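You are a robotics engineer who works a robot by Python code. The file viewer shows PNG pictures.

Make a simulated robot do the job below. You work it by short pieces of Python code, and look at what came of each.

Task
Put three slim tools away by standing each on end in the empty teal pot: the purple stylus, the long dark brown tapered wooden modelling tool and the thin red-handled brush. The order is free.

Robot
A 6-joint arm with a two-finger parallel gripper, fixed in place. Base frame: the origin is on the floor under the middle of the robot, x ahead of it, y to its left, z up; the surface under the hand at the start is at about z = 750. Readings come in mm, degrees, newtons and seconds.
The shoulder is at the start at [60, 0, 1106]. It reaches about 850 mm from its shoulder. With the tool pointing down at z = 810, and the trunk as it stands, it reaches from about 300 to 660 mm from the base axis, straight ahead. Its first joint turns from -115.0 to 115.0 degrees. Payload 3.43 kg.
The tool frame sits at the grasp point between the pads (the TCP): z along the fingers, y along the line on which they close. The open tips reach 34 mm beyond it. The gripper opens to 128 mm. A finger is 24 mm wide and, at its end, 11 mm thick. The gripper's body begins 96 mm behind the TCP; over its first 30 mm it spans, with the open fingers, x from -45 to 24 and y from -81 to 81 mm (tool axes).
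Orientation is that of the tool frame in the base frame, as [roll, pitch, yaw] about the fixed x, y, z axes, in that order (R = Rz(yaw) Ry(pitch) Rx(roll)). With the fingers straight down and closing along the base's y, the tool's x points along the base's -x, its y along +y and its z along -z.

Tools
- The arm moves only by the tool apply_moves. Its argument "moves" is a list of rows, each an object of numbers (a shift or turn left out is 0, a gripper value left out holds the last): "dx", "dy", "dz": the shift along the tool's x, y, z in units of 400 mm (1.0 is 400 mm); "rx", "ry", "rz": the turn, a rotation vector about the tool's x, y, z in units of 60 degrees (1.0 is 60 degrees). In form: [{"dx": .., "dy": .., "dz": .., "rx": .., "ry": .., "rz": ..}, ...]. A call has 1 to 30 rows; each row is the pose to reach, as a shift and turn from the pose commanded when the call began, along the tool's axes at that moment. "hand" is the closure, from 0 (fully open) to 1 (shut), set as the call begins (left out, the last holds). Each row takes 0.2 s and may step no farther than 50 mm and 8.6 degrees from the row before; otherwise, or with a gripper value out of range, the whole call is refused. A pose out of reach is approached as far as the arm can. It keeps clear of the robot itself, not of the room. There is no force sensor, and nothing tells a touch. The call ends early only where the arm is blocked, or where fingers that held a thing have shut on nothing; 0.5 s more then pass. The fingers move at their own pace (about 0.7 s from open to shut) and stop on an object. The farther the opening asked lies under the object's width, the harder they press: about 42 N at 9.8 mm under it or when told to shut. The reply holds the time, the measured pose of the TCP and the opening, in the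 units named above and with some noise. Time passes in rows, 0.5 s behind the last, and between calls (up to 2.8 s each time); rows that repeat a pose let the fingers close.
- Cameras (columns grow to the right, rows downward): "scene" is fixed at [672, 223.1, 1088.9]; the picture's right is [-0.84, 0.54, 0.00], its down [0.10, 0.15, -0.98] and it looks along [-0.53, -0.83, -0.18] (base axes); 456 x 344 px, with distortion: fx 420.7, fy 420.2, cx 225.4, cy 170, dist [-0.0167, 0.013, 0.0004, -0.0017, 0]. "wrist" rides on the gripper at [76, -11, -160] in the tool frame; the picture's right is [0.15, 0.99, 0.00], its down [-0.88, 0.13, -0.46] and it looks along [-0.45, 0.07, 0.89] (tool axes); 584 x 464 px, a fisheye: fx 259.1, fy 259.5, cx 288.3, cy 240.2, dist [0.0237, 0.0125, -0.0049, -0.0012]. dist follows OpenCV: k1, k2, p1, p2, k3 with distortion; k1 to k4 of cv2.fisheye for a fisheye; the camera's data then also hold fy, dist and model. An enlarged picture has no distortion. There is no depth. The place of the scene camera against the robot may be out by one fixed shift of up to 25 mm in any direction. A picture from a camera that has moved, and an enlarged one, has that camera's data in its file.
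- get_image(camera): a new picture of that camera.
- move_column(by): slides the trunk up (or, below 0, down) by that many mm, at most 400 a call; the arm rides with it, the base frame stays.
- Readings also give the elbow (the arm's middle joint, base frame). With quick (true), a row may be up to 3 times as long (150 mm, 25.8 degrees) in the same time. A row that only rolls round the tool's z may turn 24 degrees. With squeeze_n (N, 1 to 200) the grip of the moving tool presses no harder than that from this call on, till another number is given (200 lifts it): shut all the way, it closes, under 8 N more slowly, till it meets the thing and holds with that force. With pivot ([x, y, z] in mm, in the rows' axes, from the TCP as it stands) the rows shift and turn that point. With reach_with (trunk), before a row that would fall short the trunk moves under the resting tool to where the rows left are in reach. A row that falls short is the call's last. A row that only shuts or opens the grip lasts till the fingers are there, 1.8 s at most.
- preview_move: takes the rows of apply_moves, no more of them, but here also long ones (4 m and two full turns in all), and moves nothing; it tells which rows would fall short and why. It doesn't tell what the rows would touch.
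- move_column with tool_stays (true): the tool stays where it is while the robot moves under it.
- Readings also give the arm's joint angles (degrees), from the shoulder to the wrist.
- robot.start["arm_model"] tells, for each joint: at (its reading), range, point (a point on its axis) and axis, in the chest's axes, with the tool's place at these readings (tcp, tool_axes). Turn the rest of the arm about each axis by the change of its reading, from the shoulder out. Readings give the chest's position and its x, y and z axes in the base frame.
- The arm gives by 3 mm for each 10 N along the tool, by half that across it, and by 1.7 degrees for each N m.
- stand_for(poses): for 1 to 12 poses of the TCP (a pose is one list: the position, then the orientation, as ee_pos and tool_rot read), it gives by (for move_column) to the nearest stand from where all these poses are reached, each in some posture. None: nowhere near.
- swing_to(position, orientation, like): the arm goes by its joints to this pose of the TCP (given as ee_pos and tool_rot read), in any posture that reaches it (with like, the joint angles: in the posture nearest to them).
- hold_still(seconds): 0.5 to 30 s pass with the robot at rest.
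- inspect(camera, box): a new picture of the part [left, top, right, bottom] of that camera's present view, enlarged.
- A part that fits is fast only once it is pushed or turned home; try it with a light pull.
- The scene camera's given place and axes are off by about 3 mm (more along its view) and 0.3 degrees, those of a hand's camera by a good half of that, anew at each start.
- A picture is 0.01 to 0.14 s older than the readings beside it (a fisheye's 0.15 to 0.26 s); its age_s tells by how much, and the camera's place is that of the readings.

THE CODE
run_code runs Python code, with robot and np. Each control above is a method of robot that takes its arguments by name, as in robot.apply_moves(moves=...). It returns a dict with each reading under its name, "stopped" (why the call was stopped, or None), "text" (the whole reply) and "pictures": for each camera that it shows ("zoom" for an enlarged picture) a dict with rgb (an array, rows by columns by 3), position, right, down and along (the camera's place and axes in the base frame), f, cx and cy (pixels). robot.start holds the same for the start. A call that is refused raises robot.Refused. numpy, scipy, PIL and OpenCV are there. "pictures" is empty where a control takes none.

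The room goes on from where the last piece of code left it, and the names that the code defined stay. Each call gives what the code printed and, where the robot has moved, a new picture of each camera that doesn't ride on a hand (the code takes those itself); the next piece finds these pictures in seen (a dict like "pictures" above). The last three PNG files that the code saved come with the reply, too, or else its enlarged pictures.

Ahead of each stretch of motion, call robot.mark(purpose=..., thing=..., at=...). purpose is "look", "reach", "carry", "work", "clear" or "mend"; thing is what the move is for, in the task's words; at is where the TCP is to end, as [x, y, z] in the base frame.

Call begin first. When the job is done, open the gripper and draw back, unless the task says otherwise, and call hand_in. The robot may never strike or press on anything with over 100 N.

Request:
begin()

```text
The code runs in /workdir/runs/start0.
t: 0.0
ee_pos: [217.1, -421.3, 1163.7]
tool_rot: [180.0, 0.0, 180.0]
width: 128.1
joint angles: [69.6, 23.1, 0.0, 64.3, 0.0, 92.7, -69.6]
elbow: [108.0, -136.6, 1367.0]
trunk travel left (down, up): [-786.0, 204.0]
chest position: [-0.0, -0.2, 1105.5]
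chest axes: [[1.0, 0.0002, 0.0], [-0.0002, 1.0, 0.0], [0.0, 0.0, 1.0]]
at 0 s; pictures: scene
```

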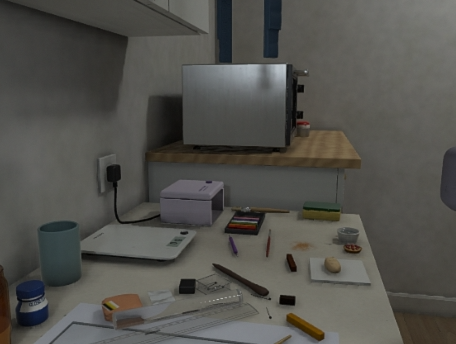

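```python
print({k:v for k,v in robot.start.items() if k!='pictures'})
from PIL import Image
import cv2
r=robot.get_image(camera='wrist')
w0=r['pictures']['wrist']
print({k:v for k,v in w0.items() if k!='rgb'})
Image.fromarray(w0['rgb']).resize((1168,928),Image.LANCZOS).save('w.png')
r=robot.get_image(camera='scene')
s0=r['pictures']['scene']
print({k:v for k,v in s0.items() if k!='rgb'})
Image.fromarray(s0['rgb']).resize((456*3,344*3),Image.LANCZOS).save('s.png')
r=robot.inspect(camera='scene',box=[190,195,330,315])
z0=r['pictures']['zoom']
print({k:v for k,v in z0.items() if k!='rgb'}, z0['rgb'].shape)
Image.fromarray(z0['rgb']).save('z.png')
```

```text
{'stopped': None, 'text': 't: 0.0\nee_pos: [217.1, -421.3, 1163.7]\ntool_rot: [180.0, 0.0, 180.0]\nwidth: 128.1\njoint angles: [69.6, 23.1, 0.0, 64.3, 0.0, 92.7, -69.6]\nelbow: [108.0, -136.6, 1367.0]\ntrunk travel left (down, up): [-786.0, 204.0]\nchest position: [-0.0, -0.2, 1105.5]\nchest axes: [[1.0, 0.0002, 0.0], [-0.0002, 1.0, 0.0], [0.0, 0.0, 1.0]]', 't': 0.0, 'ee_pos': [217.1, -421.3, 1163.7], 'tool_rot': [180.0, 0.0, 180.0], 'width': 128.1, 'joint angles': [69.6, 23.1, 0.0, 64.3, 0.0, 92.7, -69.6], 'elbow': [108.0, -136.6, 1367.0], 'trunk travel left (down, up)': [-786.0, 204.0], 'chest position': [-0.0, -0.2, 1105.5], 'chest axes': [[1.0, 0.0002, 0.0], [-0.0002, 1.0, 0.0], [0.0, 0.0, 1.0]], 'arm_model': {'at': [69.58, 23.06, 0.0, 64.26, 0.0, 92.68, -69.59], 'range': [[-112.0, 112.0], [-18.0, 155.0], [0.0, 0.0], [2.0, 147.0], [-164.0, 164.0], [-115.0, 115.0], [-172.0, 172.0]], 'point': [[60.0, 0.0, -100.0], [60.0, 0.0, 0.0], [72.2, -32.7, 82.0], [111.8, -139.2, 259.6], [145.0, -228.4, 299.0], [216.9, -421.3, 308.7], [216.8, -421.3, 238.7]], 'axis': [[0.0, 0.0, -1.0], [0.9372, 0.3489, 0.0], [0.0, 0.0, 0.0], [0.9372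, 0.3489, 0.0], [0.3485, -0.9361, 0.0467], [0.9372, 0.3489, -0.0001], [-0.0001, 0.0001, -1.0]], 'slides': [False, False, False, False, False, False, False], 'tcp': [216.8, -421.3, 57.7], 'tool_axes': [[-1.0, -0.0002, 0.0001], [-0.0002, 1.0, 0.0001], [-0.0001, 0.0001, -1.0]]}}
{'position': array([ 141.1, -432.6, 1323.2]), 'right': array([-1.445e-01,  9.895e-01,  9.000e-04]), 'down': array([0.8808, 0.1282, 0.4557]), 'along': array([ 0.4508,  0.0667, -0.8902]), 'f': 259.1, 'cx': 288.3, 'cy': 240.2, 'fy': 259.5, 'dist': array([ 0.0237,  0.0125, -0.0049, -0.0012]), 'model': 'fisheye', 'age_s': 0.171}
{'position': array([ 672. ,  223.1, 1088.9]), 'right': array([-0.8402,  0.5423,  0.    ]), 'down': array([ 0.0971,  0.1504, -0.9839]), 'along': array([-0.5335, -0.8266, -0.179 ]), 'f': 420.7, 'cx': 225.4, 'cy': 170.0, 'fy': 420.2, 'dist': array([-0.0167,  0.013 ,  0.0004, -0.0017,  0.    ]), 'model': 'radial', 'age_s': 0.026}
{'position': array([ 672. ,  223.1, 1088.9]), 'right': array([-0.8402,  0.5423,  0.    ]), 'down': array([ 0.0971,  0.1504, -0.9839]), 'along': array([-0.5335, -0.8266, -0.179 ]), 'f': 1209.7, 'cx': 127.7, 'cy': -72.0, 'age_s': 0.026} (347, 456, 3)
at 0 s; pictures: w.png, s.png, z.png
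```

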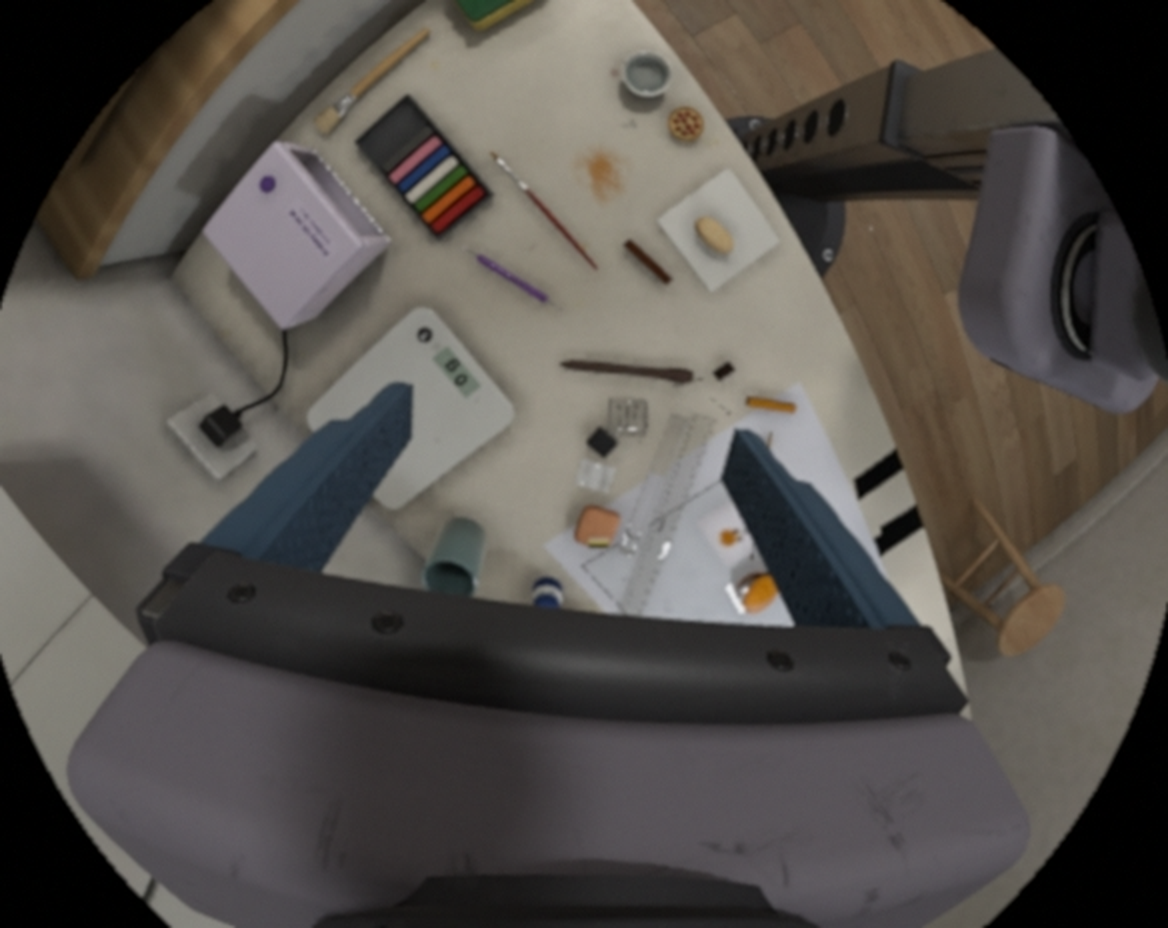

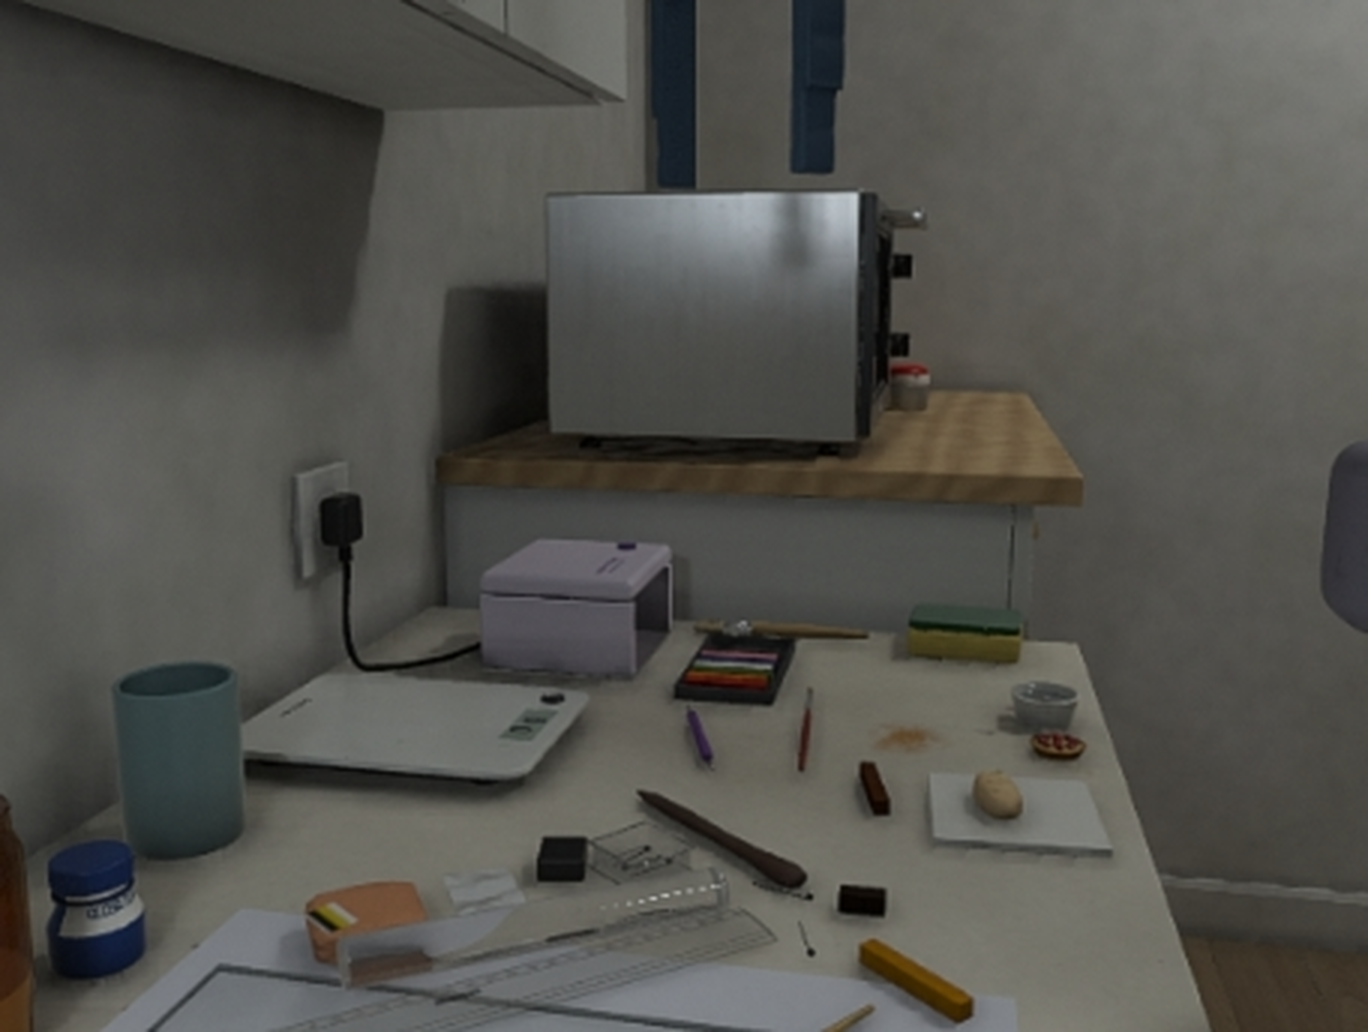

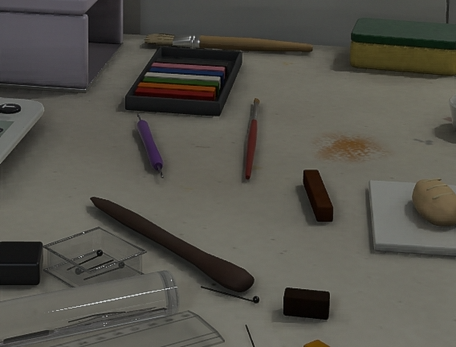

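```python
from scipy.spatial.transform import Rotation as Rot
def ray(p,u,v):
    fx=p['f'];fy=p.get('fy',fx)
    K=np.array([[fx,0,p['cx']],[0,fy,p['cy']],[0,0,1.]])
    pt=np.array([[[u,v]]],float)
    if p.get('model')=='fisheye': x,y=cv2.fisheye.undistortPoints(pt,K,np.array(p['dist']))[0,0]
    elif p.get('dist') is not None: x,y=cv2.undistortPoints(pt,K,np.array(p['dist']))[0,0]
    else: x,y=(u-p['cx'])/fx,(v-p['cy'])/fy
    d=x*np.array(p['right'])+y*np.array(p['down'])+np.array(p['along'])
    return np.array(p['position'],float),d/np.linalg.norm(d)
def onz(p,u,v,z=750):
    o,d=ray(p,u,v);return o+d*(z-o[2])/d[2]
def proj(p,P):
    P=np.atleast_2d(np.array(P,float))-p['position']
    c=np.stack([P@p['right'],P@p['down'],P@p['along']],1)
    fx=p['f'];fy=p.get('fy',fx)
    K=np.array([[fx,0,p['cx']],[0,fy,p['cy']],[0,0,1.]])
    if p.get('model')=='fisheye':
        r=np.hypot(c[:,0],c[:,1]);th=np.arctan2(r,c[:,2]);k=p['dist']
        td=th*(1+k[0]*th**2+k[1]*th**4+k[2]*th**6+k[3]*th**8)
        return np.stack([p['cx']+fx*td*c[:,0]/r,p['cy']+fy*td*c[:,1]/r],1)
    d=np.array(p['dist']) if p.get('dist') is not None else np.zeros(5)
    return cv2.projectPoints(c,np.zeros(3),np.zeros(3),K,d)[0][:,0]
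def tri(*rs):
    A=np.zeros((3,3));b=np.zeros(3)
    for o,d in rs:
        M=np.eye(3)-np.outer(d,d);A+=M;b+=M@o
    x=np.linalg.solve(A,b)
    return x,[round(float(np.linalg.norm(np.cross(x-o,d))),1) for o,d in rs]
def zoom(cam,box,name=None,s=2):
    p=robot.inspect(camera=cam,box=box)['pictures']['zoom']
    if name:
        h,w=p['rgb'].shape[:2]
        Image.fromarray(p['rgb']).resize((w*s,h*s),Image.LANCZOS).save(name)
    return p
np.set_printoptions(precision=1,suppress=True)
za=zoom('wrist',[220,65,330,165],'a.png')
zb=zoom('wrist',[270,150,380,240],'b.png')
zc=zoom('wrist',[190,240,290,320],'c.png')
for p in (za,zb,zc): print({k:v for k,v in p.items() if k!='rgb'}, p['rgb'].shape)
```

```text
{'position': array([ 141.1, -432.6, 1323.2]), 'right': array([-0.1,  1. ,  0. ]), 'down': array([0.9, 0.1, 0.5]), 'along': array([ 0.5,  0.1, -0.9]), 'f': 1145.0, 'cx': 364.0, 'cy': 924.5, 'age_s': 0.171} (584, 584, 3)
{'position': array([ 141.1, -432.6, 1323.2]), 'right': array([-0.1,  1. ,  0. ]), 'down': array([0.9, 0.1, 0.5]), 'along': array([ 0.5,  0.1, -0.9]), 'f': 1279.5, 'cx': 93.7, 'cy': 533.1, 'age_s': 0.171} (584, 584, 3)
{'position': array([ 141.1, -432.6, 1323.2]), 'right': array([-0.1,  1. ,  0. ]), 'down': array([0.9, 0.1, 0.5]), 'along': array([ 0.5,  0.1, -0.9]), 'f': 1402.7, 'cx': 574.4, 'cy': 59.8, 'age_s': 0.171} (584, 584, 3)
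at 0 s; pictures: a.png, b.png, c.png
```

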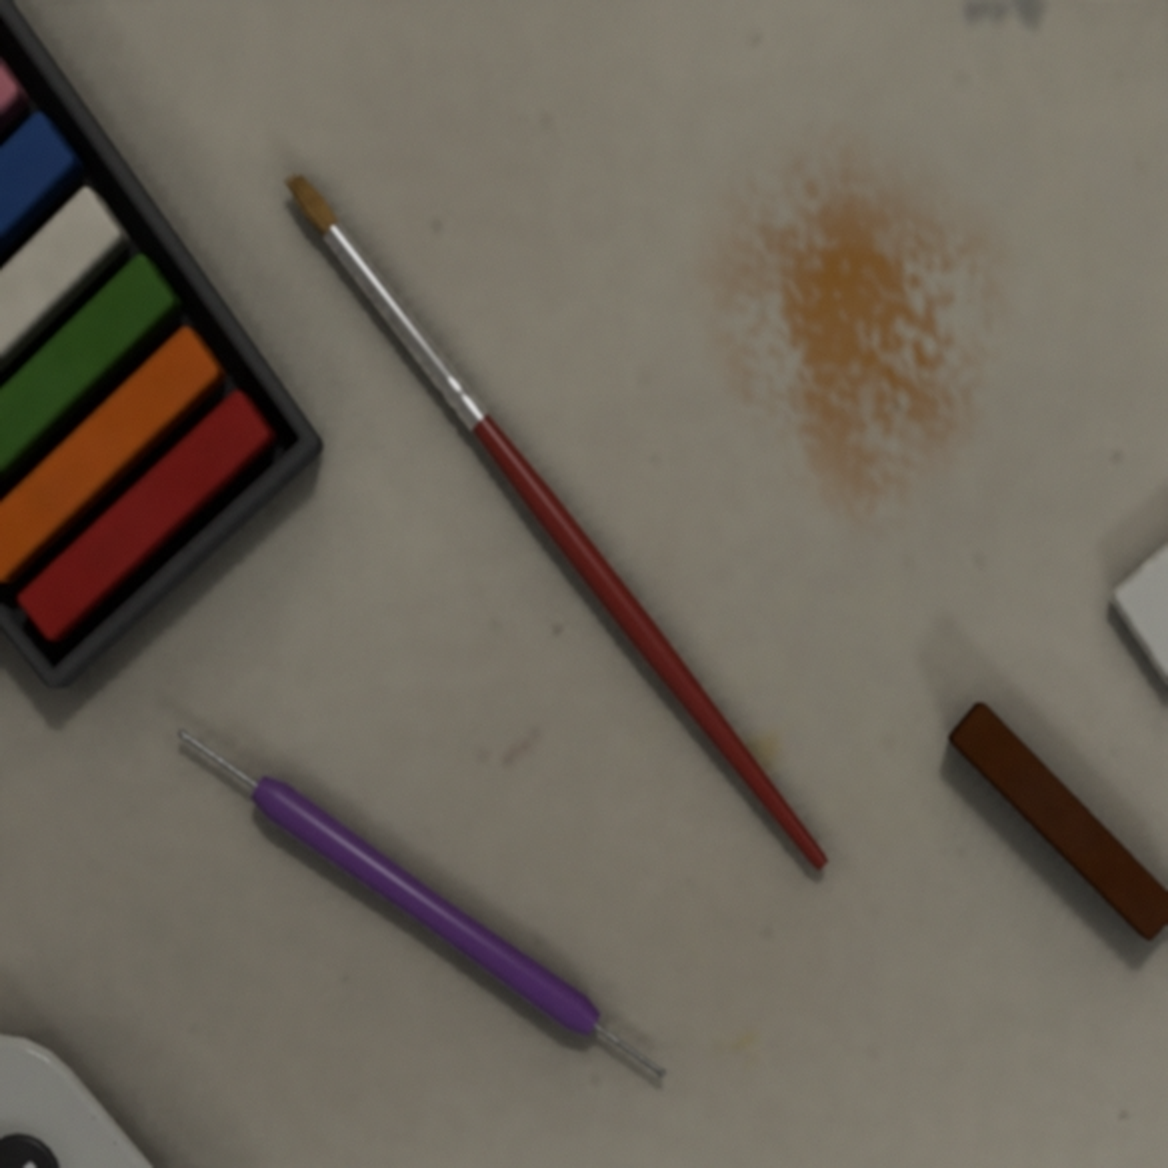

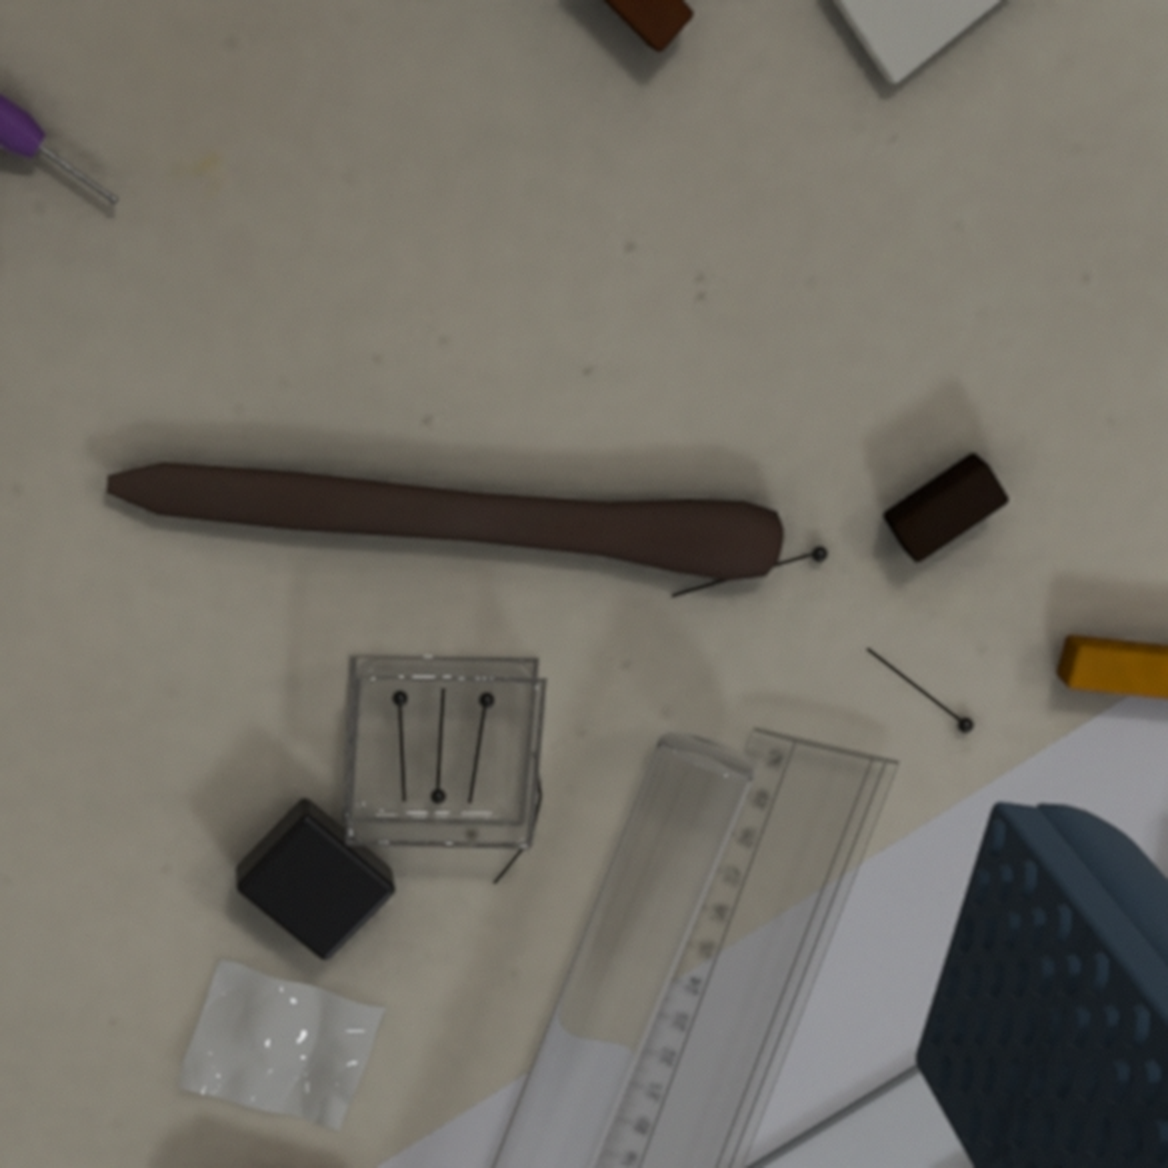

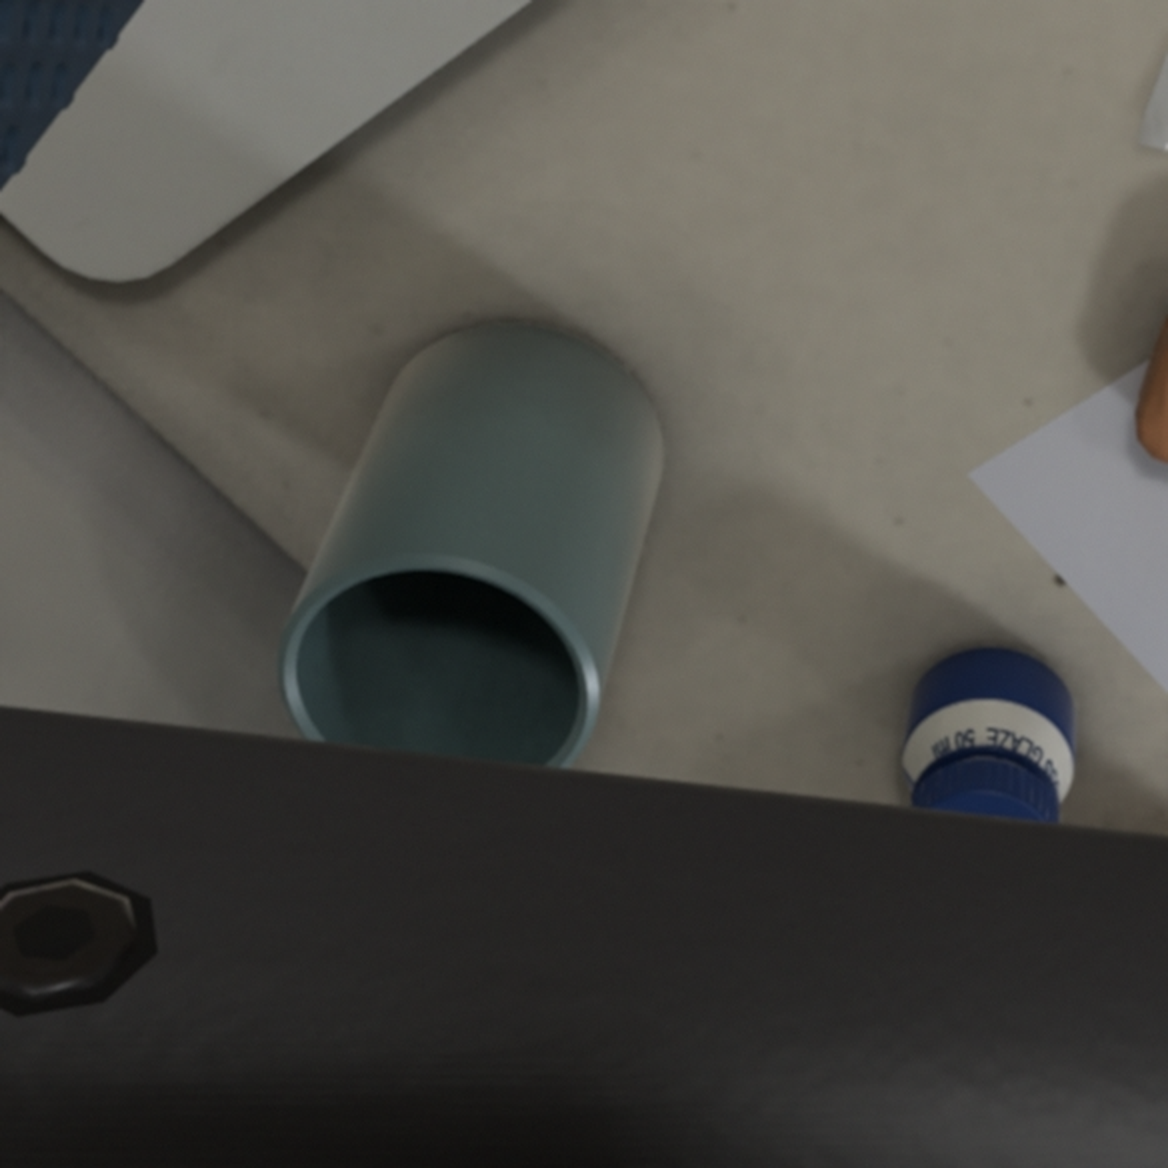

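```python
sa=zoom('scene',[210,215,290,275],'a.png')
sb=zoom('scene',[200,250,290,318],'b.png')
sc=zoom('scene',[10,212,110,292],'c.png')
for p in (sa,sb,sc): print({k:v for k,v in p.items() if k!='rgb'}, p['rgb'].shape)
```

```text
{'position': array([ 672. ,  223.1, 1088.9]), 'right': array([-0.8,  0.5,  0. ]), 'down': array([ 0.1,  0.2, -1. ]), 'along': array([-0.5, -0.8, -0.2]), 'f': 2392.2, 'cx': 87.5, 'cy': -254.2, 'age_s': 0.026} (347, 456, 3)
{'position': array([ 672. ,  223.1, 1088.9]), 'right': array([-0.8,  0.5,  0. ]), 'down': array([ 0.1,  0.2, -1. ]), 'along': array([-0.5, -0.8, -0.2]), 'f': 2126.4, 'cx': 128.0, 'cy': -404.6, 'age_s': 0.026} (347, 456, 3)
{'position': array([ 672. ,  223.1, 1088.9]), 'right': array([-0.8,  0.5,  0. ]), 'down': array([ 0.1,  0.2, -1. ]), 'along': array([-0.5, -0.8, -0.2]), 'f': 1817.6, 'cx': 943.0, 'cy': -181.9, 'age_s': 0.026} (347, 456, 3)
at 0 s; pictures: a.png, b.png, c.png
```

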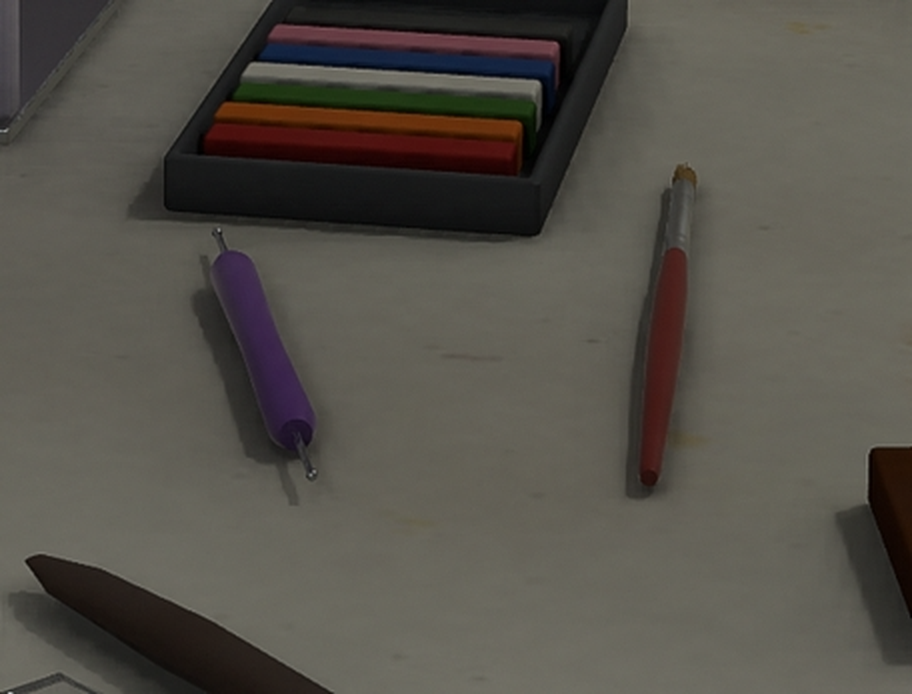

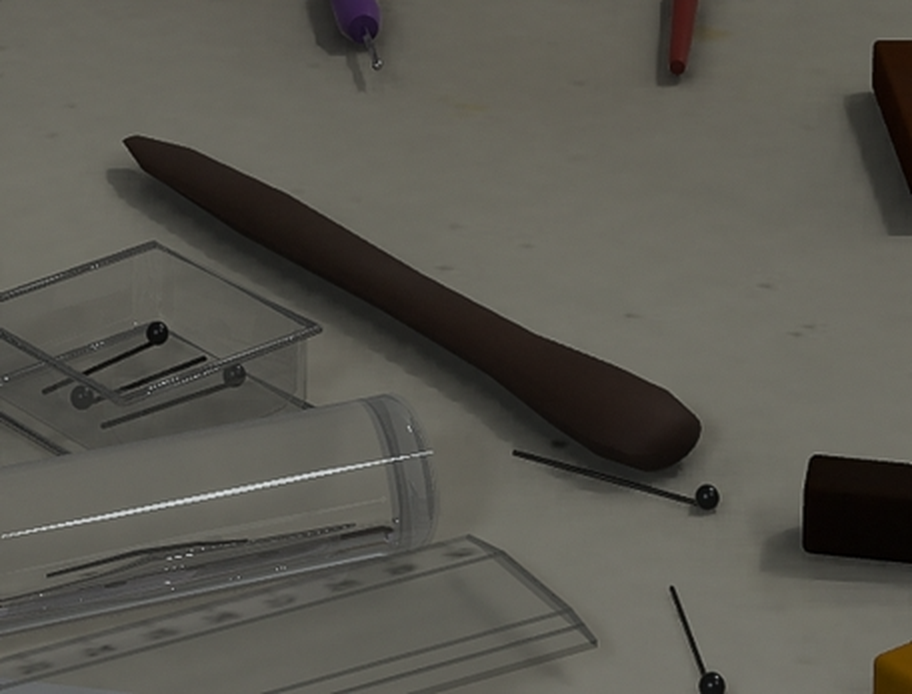

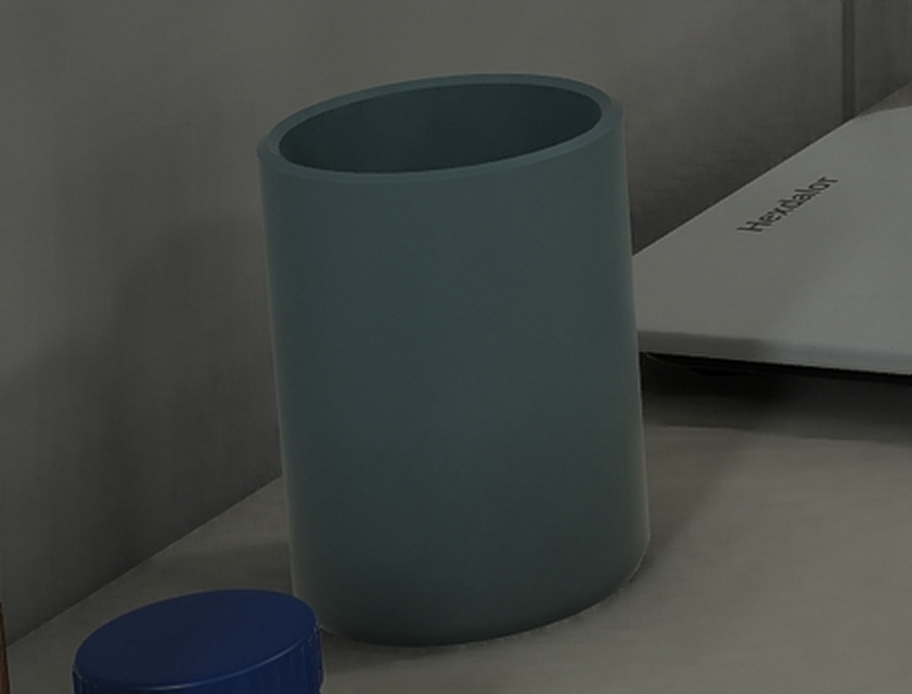

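```python
def R2(p,u,v,s=2): return ray(p,(u+.5)/s-.5,(v+.5)/s-.5)
def Z2(p,u,v,z,s=2): return onz(p,(u+.5)/s-.5,(v+.5)/s-.5,z)
pairs={
'sty_far':((za,183,736),(sa,218,232),755),
'sty_near':((za,661,1074),(sa,311,474),755),
'br_tip':((za,295,180),(sa,685,168),753),
'br_fer':((za,482,423),(sa,677,252),753),
'br_end':((za,822,865),(sa,649,479),752),
'wood_tip':((zb,108,484),(sb,128,140),757),
'wood_fat':((zb,782,540),(sb,685,440),757),
'pin1':((zb,820,553),(sb,707,496),752),
'pin2':((zb,965,724),(sb,712,684),752),
'pin2tip':((zb,867,649),(sb,672,587),750.5),
'pin1tip':((zb,673,595),(sb,514,453),750.5),
'pot':((zc,440,682),(sc,440,128),850),
}
for k,(a,b,z) in pairs.items():
    print(k,tri(R2(*a),R2(*b)),Z2(*a,z),Z2(*b,z))
sd=zoom('scene',[200,0,300,75],'a.png')
se=zoom('scene',[0,0,228,172],'b.png')
zd=zoom('wrist',[0,180,200,464],'c.png')
```

```text
sty_far (array([ 167.7, -546.2,  770.7]), [2.1, 2.1]) [ 170.2 -550.8  755. ] [ 141.7 -582.   755. ]
sty_near (array([ 222.3, -434.2,  769. ]), [2.4, 2.4]) [ 226.4 -435.8  755. ] [ 201.  -460.9  755. ]
br_tip (array([  64.5, -527.3,  770.6]), [3.2, 3.2]) [  64.6 -532.4  753. ] [  28.4 -566.6  753. ]
br_fer (array([  99.7, -486.7,  770.9]), [3.5, 3.5]) [ 101.1 -490.7  753. ] [  64.7 -524.2  753. ]
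br_end (array([ 172.3, -403.8,  767.3]), [3.5, 3.5]) [ 175.9 -405.3  752. ] [ 145.8 -431.3  752. ]
wood_tip (array([ 282.1, -428.2,  768.9]), [1.3, 1.3]) [ 286.2 -428.8  757. ] [ 266.8 -451.1  757. ]
wood_fat (array([ 271.1, -277.9,  768.5]), [3.9, 3.9]) [ 276.9 -277.2  757. ] [ 253.7 -293.2  757. ]
pin1 (array([ 274.2, -267.8,  764. ]), [3.5, 3.5]) [ 279.8 -266.5  752. ] [ 256.7 -283.5  752. ]
pin2 (array([ 308.5, -224.1,  763. ]), [3.7, 3.7]) [ 314.7 -222.4  752. ] [ 293.3 -236.8  752. ]
pin2tip (array([ 294.6, -250.9,  762.1]), [3.6, 3.6]) [ 300.7 -249.5  750.5] [ 278.4 -265.2  750.5]
pin1tip (array([ 289. , -298.1,  762.6]), [2.9, 2.9]) [ 294.6 -297.   750.5] [ 272.8 -315.3  750.5]
pot (array([ 532.7, -526.3,  857.3]), [3.8, 3.8]) [ 534.1 -526.   850. ] [ 529.5 -559.6  850. ]
at 0 s; pictures: a.png, b.png, c.png
```

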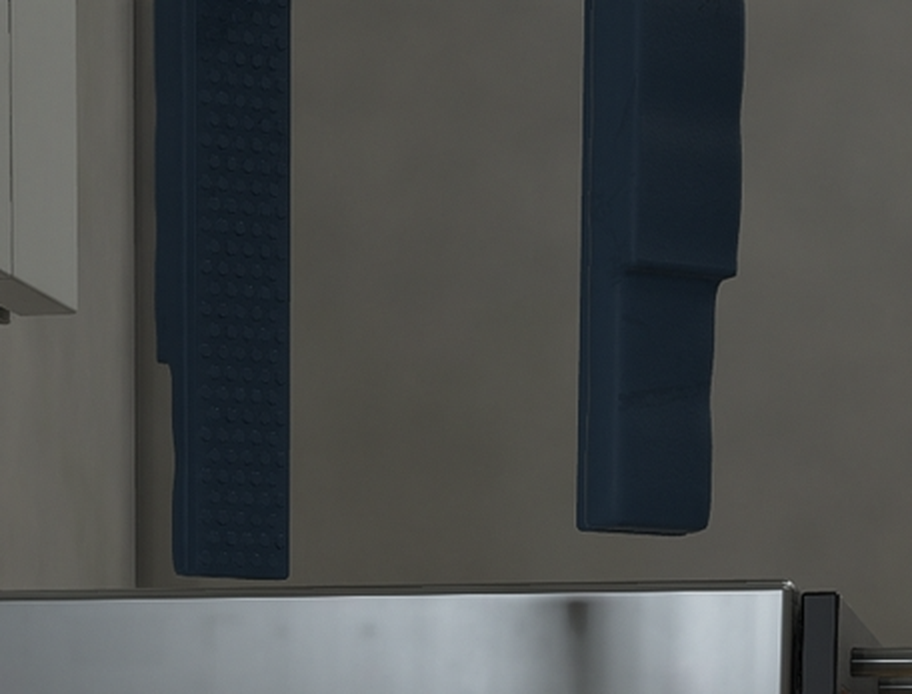

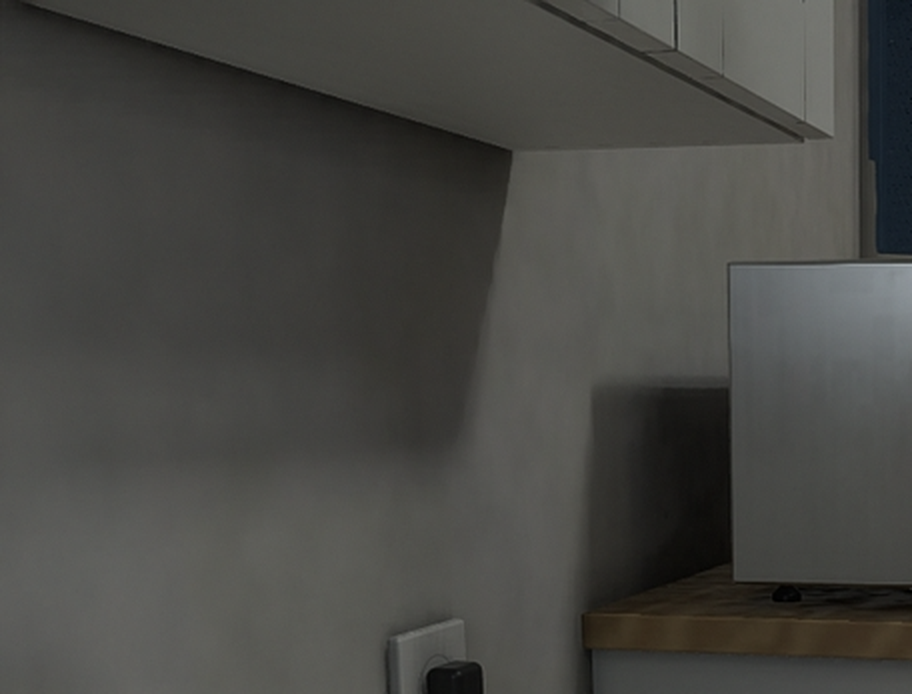

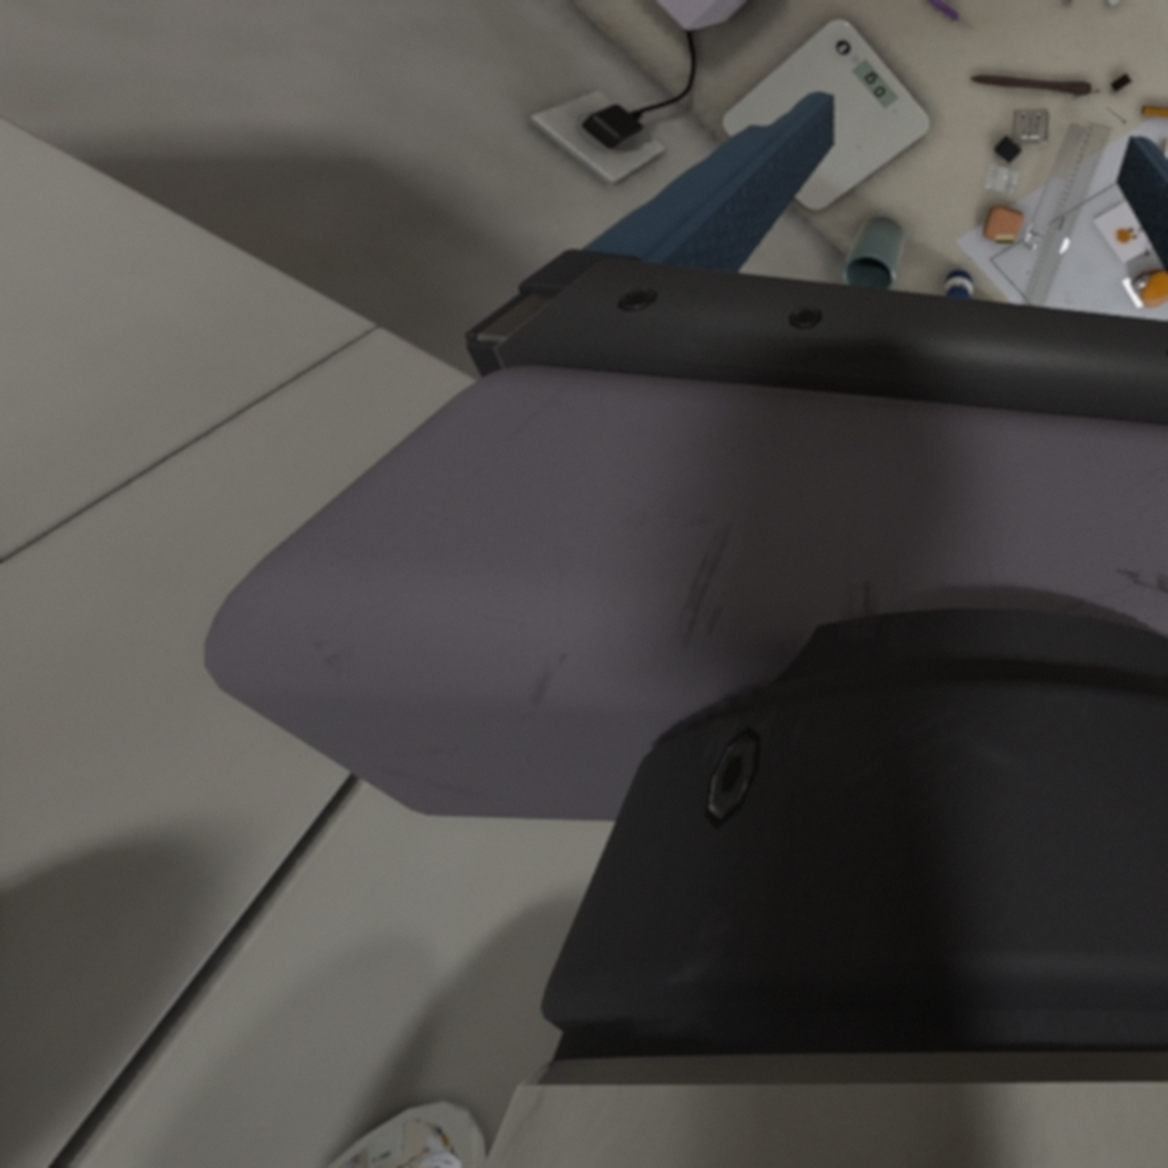

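```python
from scipy.optimize import least_squares
print(proj(sd,[[205.1,-485.3,1129.7],[229.1,-485.3,1129.7],[229.1,-357.3,1129.7],[205.1,-346.3,1129.7]])*2+.5)
def adj(r,sh,rv): return r[0]+sh, Rot.from_rotvec(np.radians(rv)).apply(r[1])
def res(x):
    out=[]
    for k,(a,b,z) in pairs.items():
        ra=adj(R2(*a),x[7:10],x[10:13]);rb=adj(R2(*b),x[:3],x[3:6])
        n=np.cross(ra[1],rb[1]);n/=np.linalg.norm(n)
        w=0.3 if k in('wood_fat','pot','wood_tip') else 1
        out.append(w*(ra[0]-rb[0])@n/0.4)
        if k!='pot':
            P,_=tri(ra,rb); out.append((P[2]-(z-750)-x[6])/(0.5 if 'pin' in k else 2.5))
    for P,uv in (([205.1,-485.3,1129.7],(289,579)),([229.1,-357.3,1129.7],(577,530))):
        o,d=adj(R2(sd,*uv),x[:3],x[3:6]);out+=list(np.cross(np.array(P)-o,d)/1.0)
    out+=list(x[:3]/15)+list(x[3:6]/.25)+list(x[7:10]/1.5)+list(x[10:13]/.15)+[(x[6]-750)/5]
    return out
x0=np.zeros(13);x0[6]=750
f=least_squares(res,x0);X=f.x;print(np.round(X,2).tolist(),f.cost)
def RS(p,u,v,s=2): return adj(R2(p,u,v,s),X[:3],X[3:6])
def RW(p,u,v,s=2): return adj(R2(p,u,v,s),X[7:10],X[10:13])
PT={}
for k,(a,b,z) in pairs.items():
    PT[k],e=tri(RW(*a),RS(*b));print(k,PT[k],e)
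def hit(r,z): return r[0]+r[1]*(z-r[0][2])/r[1][2]
print('wall/table', hit(RW(zc,0,290),750),hit(RW(zc,305,568),750),hit(RS(sc,280,478),750),hit(RS(sc,10,640),750),hit(RS(s0,430,607,3),750))
print('front edge',hit(RS(s0,1078,645,3),750),hit(RS(s0,1200,1020,3),750))
print('rim',[hit(RW(zc,*uv),PT['pot'][2]) for uv in [(280,670),(600,690),(430,555),(297,670),(582,690),(430,571)]])
```

```text
[[268.  668.2]
 [174.  665.2]
 [539.8 636.2]
 [678.4 637.3]]
[0.86, -9.67, -18.0, -0.04, -0.08, -0.05, 749.53, -0.32, 0.11, -0.49, 0.02, 0.01, -0.0] 4.781638628946326
sty_far [ 169.6 -550.5  753.9] [0.2, 0.2]
sty_near [ 226.  -435.4  753.9] [0.1, 0.1]
br_tip [  64.5 -532.1  753.2] [0.3, 0.3]
br_fer [ 100.8 -490.2  754.2] [0.1, 0.1]
br_end [ 175.4 -404.9  752.2] [0.1, 0.1]
wood_tip [ 286.5 -428.6  754.5] [0.3, 0.3]
wood_fat [ 276.4 -276.4  755.8] [0.4, 0.4]
pin1 [ 279.5 -266.2  751.5] [0.1, 0.1]
pin2 [ 314.3 -222.   751.6] [0.0, 0.0]
pin2tip [ 300.2 -249.1  750.1] [0.1, 0.1]
pin1tip [ 294.3 -296.7  749.9] [0.1, 0.1]
pot [ 537.6 -526.7  845.1] [0.3, 0.3]
wall/table [ 514.4 -651.8  750. ] [ 585.2 -579.8  750. ] [ 562.2 -601.5  750. ] [ 620.6 -546.4  750. ] [ 215.1 -951.3  750. ]
front edge [-219.3 -505.3  750. ] [205.1 -85.3 750. ]
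rim [array([ 538.9, -560.3,  845.1]), array([ 534.5, -492.8,  845.1]), array([ 504.4, -529.7,  845.1]), array([ 538.4, -556.8,  845.1]), array([ 535.1, -496.6,  845.1]), array([ 508.5, -529.6,  845.1])]
at 0 s; pictures: none, as the robot has not moved
```

```python
nW=np.array([1,-1,0])/2**.5; tW=np.array([1,1,0])/2**.5
def hitn(r,c): return r[0]+r[1]*(c-r[0]@nW)/(r[1]@nW)
cb=hitn(RS(se,512,151),824);print(cb,cb@tW,hitn(RS(se,20,2),824))
for uv in [(833,137),(678,50),(803,141)]:
    c=hit(RS(se,*uv),cb[2]);print(c,c@nW,c@tW)
for uv in [(0,118),(378,327),(470,375)]:
    c=hit(RW(zd,*uv),cb[2]);print(c,c@nW,c@tW)
# plan view
big=zoom('wrist',[150,20,440,320])
xs=np.arange(700,-100,-0.75);ys=np.arange(0,-850,-0.75)
G=np.stack(np.meshgrid(xs,ys,indexing='ij'),-1).reshape(-1,2)
uv=proj(big,np.c_[G,np.full(len(G),752)]).reshape(len(xs),len(ys),2).astype(np.float32)
im=cv2.remap(big['rgb'],uv[...,0],uv[...,1],cv2.INTER_CUBIC)
for x in range(0,700,100):
    r=int((700-x)/.75);cv2.line(im,(0,r),(2000,r),(255,255,0),1);cv2.putText(im,f'x{x}',(2,r-3),0,.5,(255,255,0))
for y in range(-800,0,100):
    c=int(-y/.75);cv2.line(im,(c,0),(c,2000),(255,255,0),1);cv2.putText(im,f'y{y}',(c+2,15),0,.5,(255,255,0))
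Image.fromarray(im).save('a.png')
zoom('scene',[0,230,150,344],'b.png');
zoom('wrist',[400,0,584,240],'c.png');
```

```text
[ 257.2 -908.1 1220.7] -460.31578120603615 [ 582.4 -582.9 1221.3]
[ 109.4 -736.8 1220.7] 598.3744672024337 -443.60990038355646
[ 315.4 -529.5 1220.7] 597.4191063341746 -151.35730089005995
[ 116.5 -762.7 1220.7] 621.6538570620237 -456.9447316379976
[ 208.5 -653.3 1220.7] 609.3873186982511 -314.5511276477176
[ 265.7 -596.  1220.7] 609.2746934002977 -233.528960087257
[ 283.4 -576.3 1220.7] 607.9271276819794 -207.1427010434406
at 0 s; pictures: a.png, b.png, c.png
```

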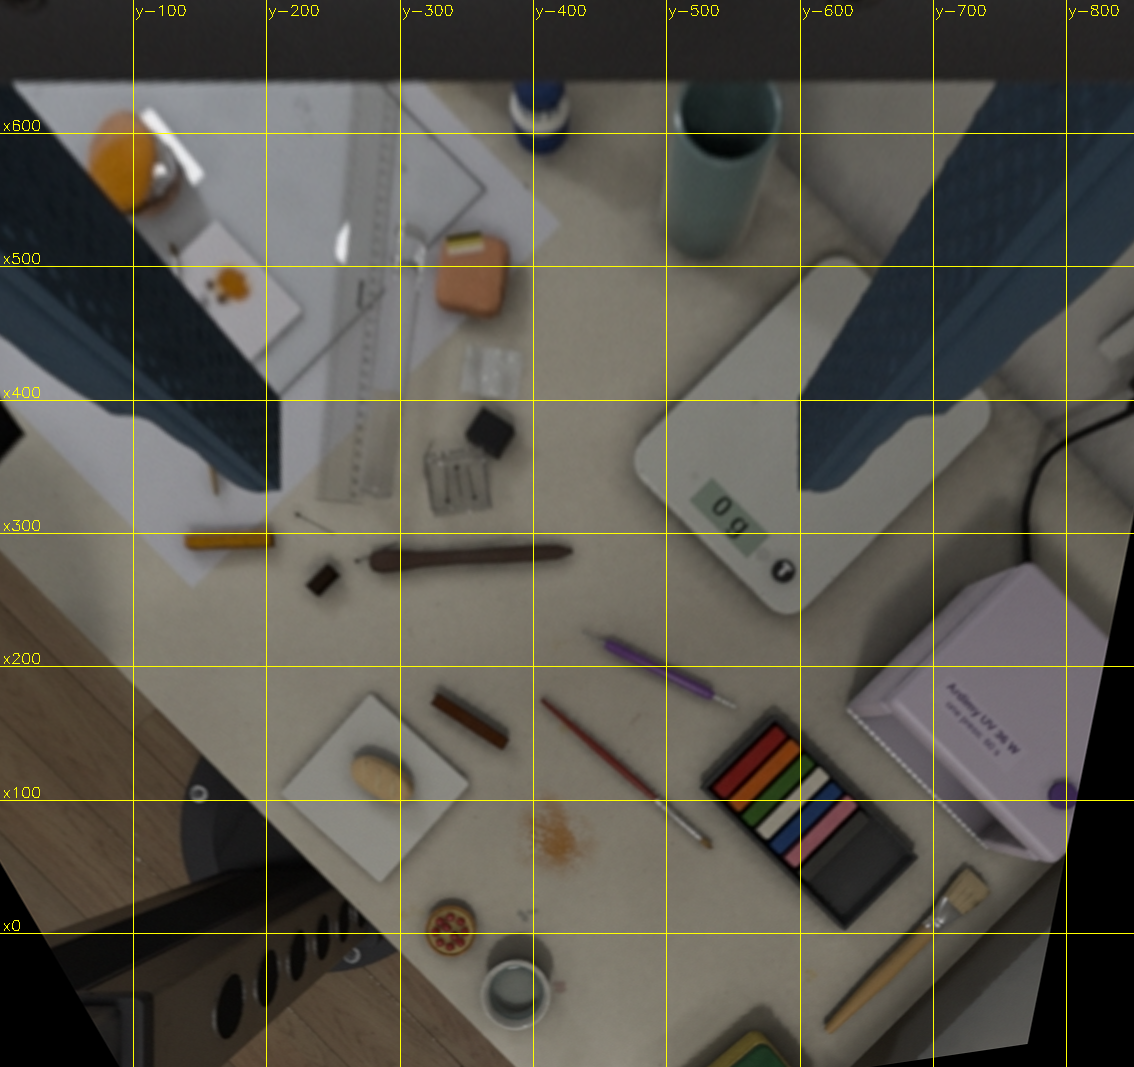

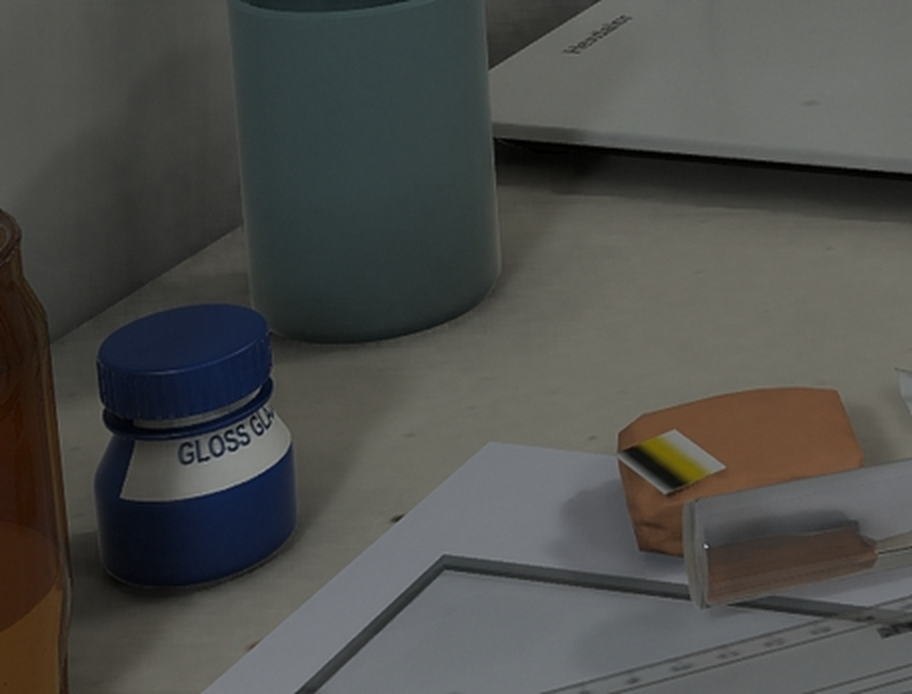

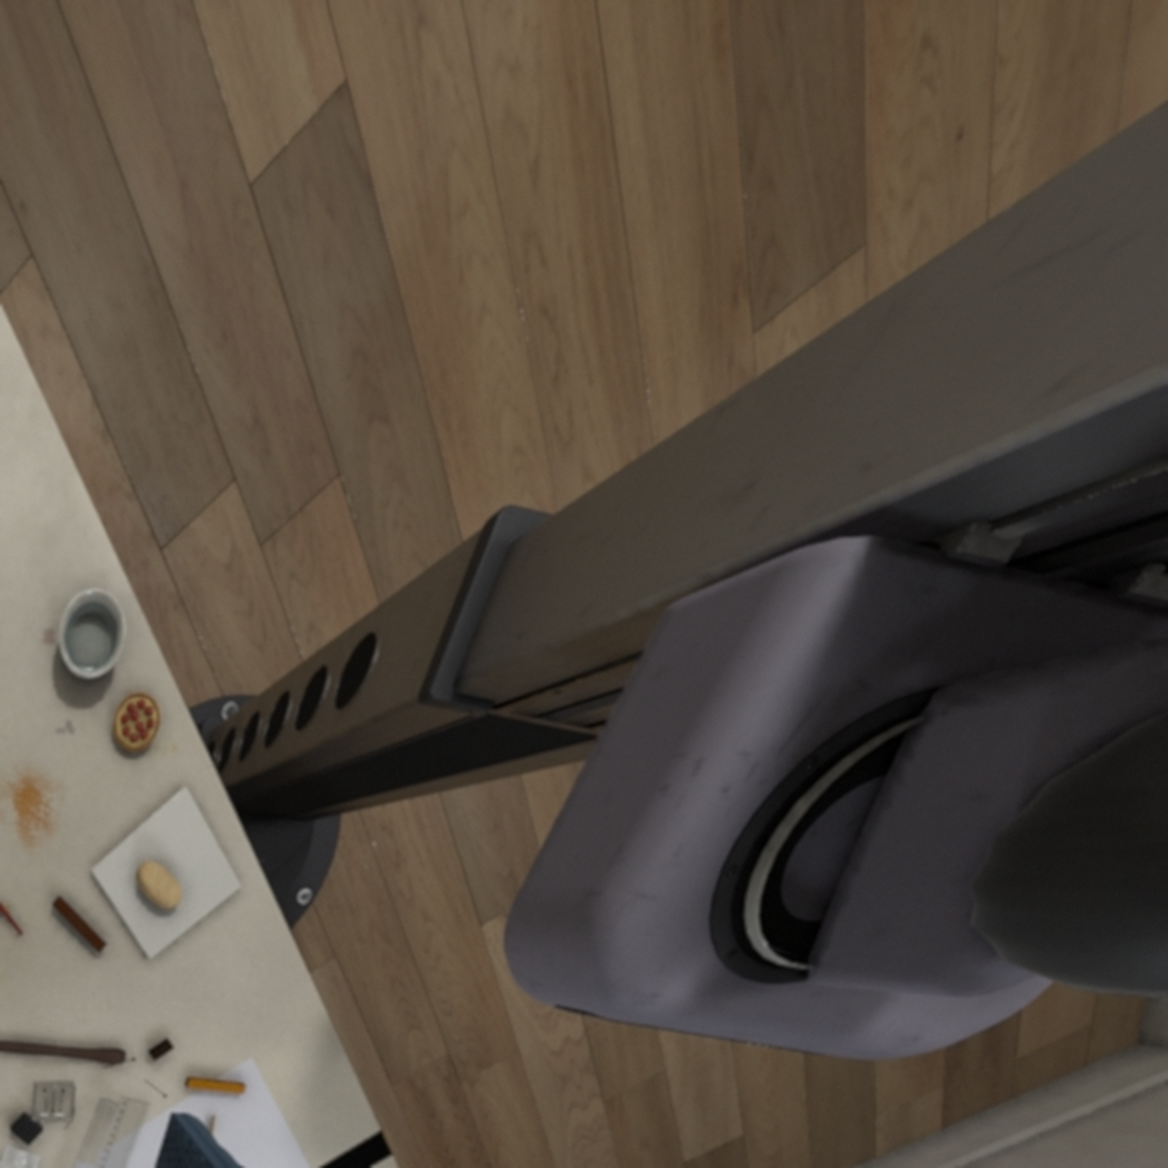

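```python
from scipy.spatial.transform import Slerp
AM=robot.start['arm_model']
def fk(q,cz=1105.5,allp=False):
    R=np.eye(3);t=np.zeros(3);pts=[]
    for i in range(7):
        a=np.array(AM['axis'][i]);p=np.array(AM['point'][i]);pts.append(R@p+t+[0,0,cz])
        if not a.any(): continue
        Ri=Rot.from_rotvec(a/np.linalg.norm(a)*np.radians(q[i]-AM['at'][i])).as_matrix()
        t=t+R@(p-Ri@p);R=R@Ri
    P=R@np.array(AM['tcp'])+t+[0,0,cz];RR=Rot.from_matrix(R@np.array(AM['tool_axes']).T).as_matrix()
    return (P,RR,pts) if allp else (P,RR)
IDX=[0,1,3,4,5,6]
def ik(P,R,q0,cz=1105.5):
    q0=np.array(q0,float)
    def f(x):
        q=np.zeros(7);q[IDX]=x;p,r=fk(q,cz)
        return np.r_[p-P,300*Rot.from_matrix(r@R.T).as_rotvec(),0.003*(x-q0[IDX])]
    s=least_squares(f,q0[IDX]);q=np.zeros(7);q[IDX]=s.x
    return q,np.linalg.norm(s.fun[:6])
def E(r): return Rot.from_euler('xyz',r,degrees=True).as_matrix()
cmd=[np.array(robot.start['ee_pos']),E(robot.start['tool_rot'])]
last=robot.start
def rows(poses):
    out=[]
    for P,R in poses:
        d=cmd[1].T@(P-cmd[0])/400;v=np.degrees(Rot.from_matrix(cmd[1].T@R).as_rotvec())/60
        out.append(dict(zip(['dx','dy','dz','rx','ry','rz'],map(float,np.r_[d,v]))))
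    return out
def steps(poses):
    L=[tuple(cmd)]+list(poses)
    return np.array([[np.linalg.norm(b[0]-a[0]),np.degrees(Rot.from_matrix(a[1].T@b[1]).magnitude())] for a,b in zip(L,L[1:])])
def go(poses,**kw):
    global last
    r=robot.apply_moves(moves=rows(poses),**kw);last=r
    cmd[0],cmd[1]=np.array(poses[-1][0],float),poses[-1][1]
    print(r['text']);print('stopped',r['stopped'],'err',np.array(r['ee_pos'])-cmd[0],np.degrees(Rot.from_matrix(E(r['tool_rot'])@cmd[1].T).as_rotvec()))
    return r
def ease(n,a=.25):
    t=np.arange(1,n+1)/n;v=1/(1-a)
    return np.where(t<a,v*t*t/(2*a),np.where(t>1-a,1-v*(1-t)**2/(2*a),v*(t-a/2)))
def line(P,R,n,a=.25,frm=None):
    P0,R0=frm or cmd
    sl=Slerp([0,1],Rot.from_matrix([R0,R]))
    return [(P0+(np.array(P)-P0)*s,sl(min(s,1)).as_matrix()) for s in ease(n,a)]
def Rdown(u):
    x=np.array([u[0],u[1],0.]);x/=np.linalg.norm(x);z=np.array([0,0,-1.]);return np.c_[x,np.cross(z,x),z]
def unit(v): v=np.array(v,float);return v/np.linalg.norm(v)
uS=unit((PT['sty_near']-PT['sty_far'])*[1,1,0])
gS=PT['sty_near']-106*uS;gS[2]=784.5
RS_=Rdown(uS)
print(gS,ik(gS,RS_,last['joint angles']))
path=line(gS+[0,0,40],RS_,19)
print(steps(path).max(0))
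print(robot.preview_move(moves=rows(path+[(gS,RS_)]))['text'])
```

```text
[ 179.3 -530.6  784.5] (array([77.3, 65.6,  0. , 62.9,  0. , 51.5, 38.8]), np.float64(0.0003271186764470679))
[25.1  8.1]
every row is in reach
at 0 s; pictures: scene
```

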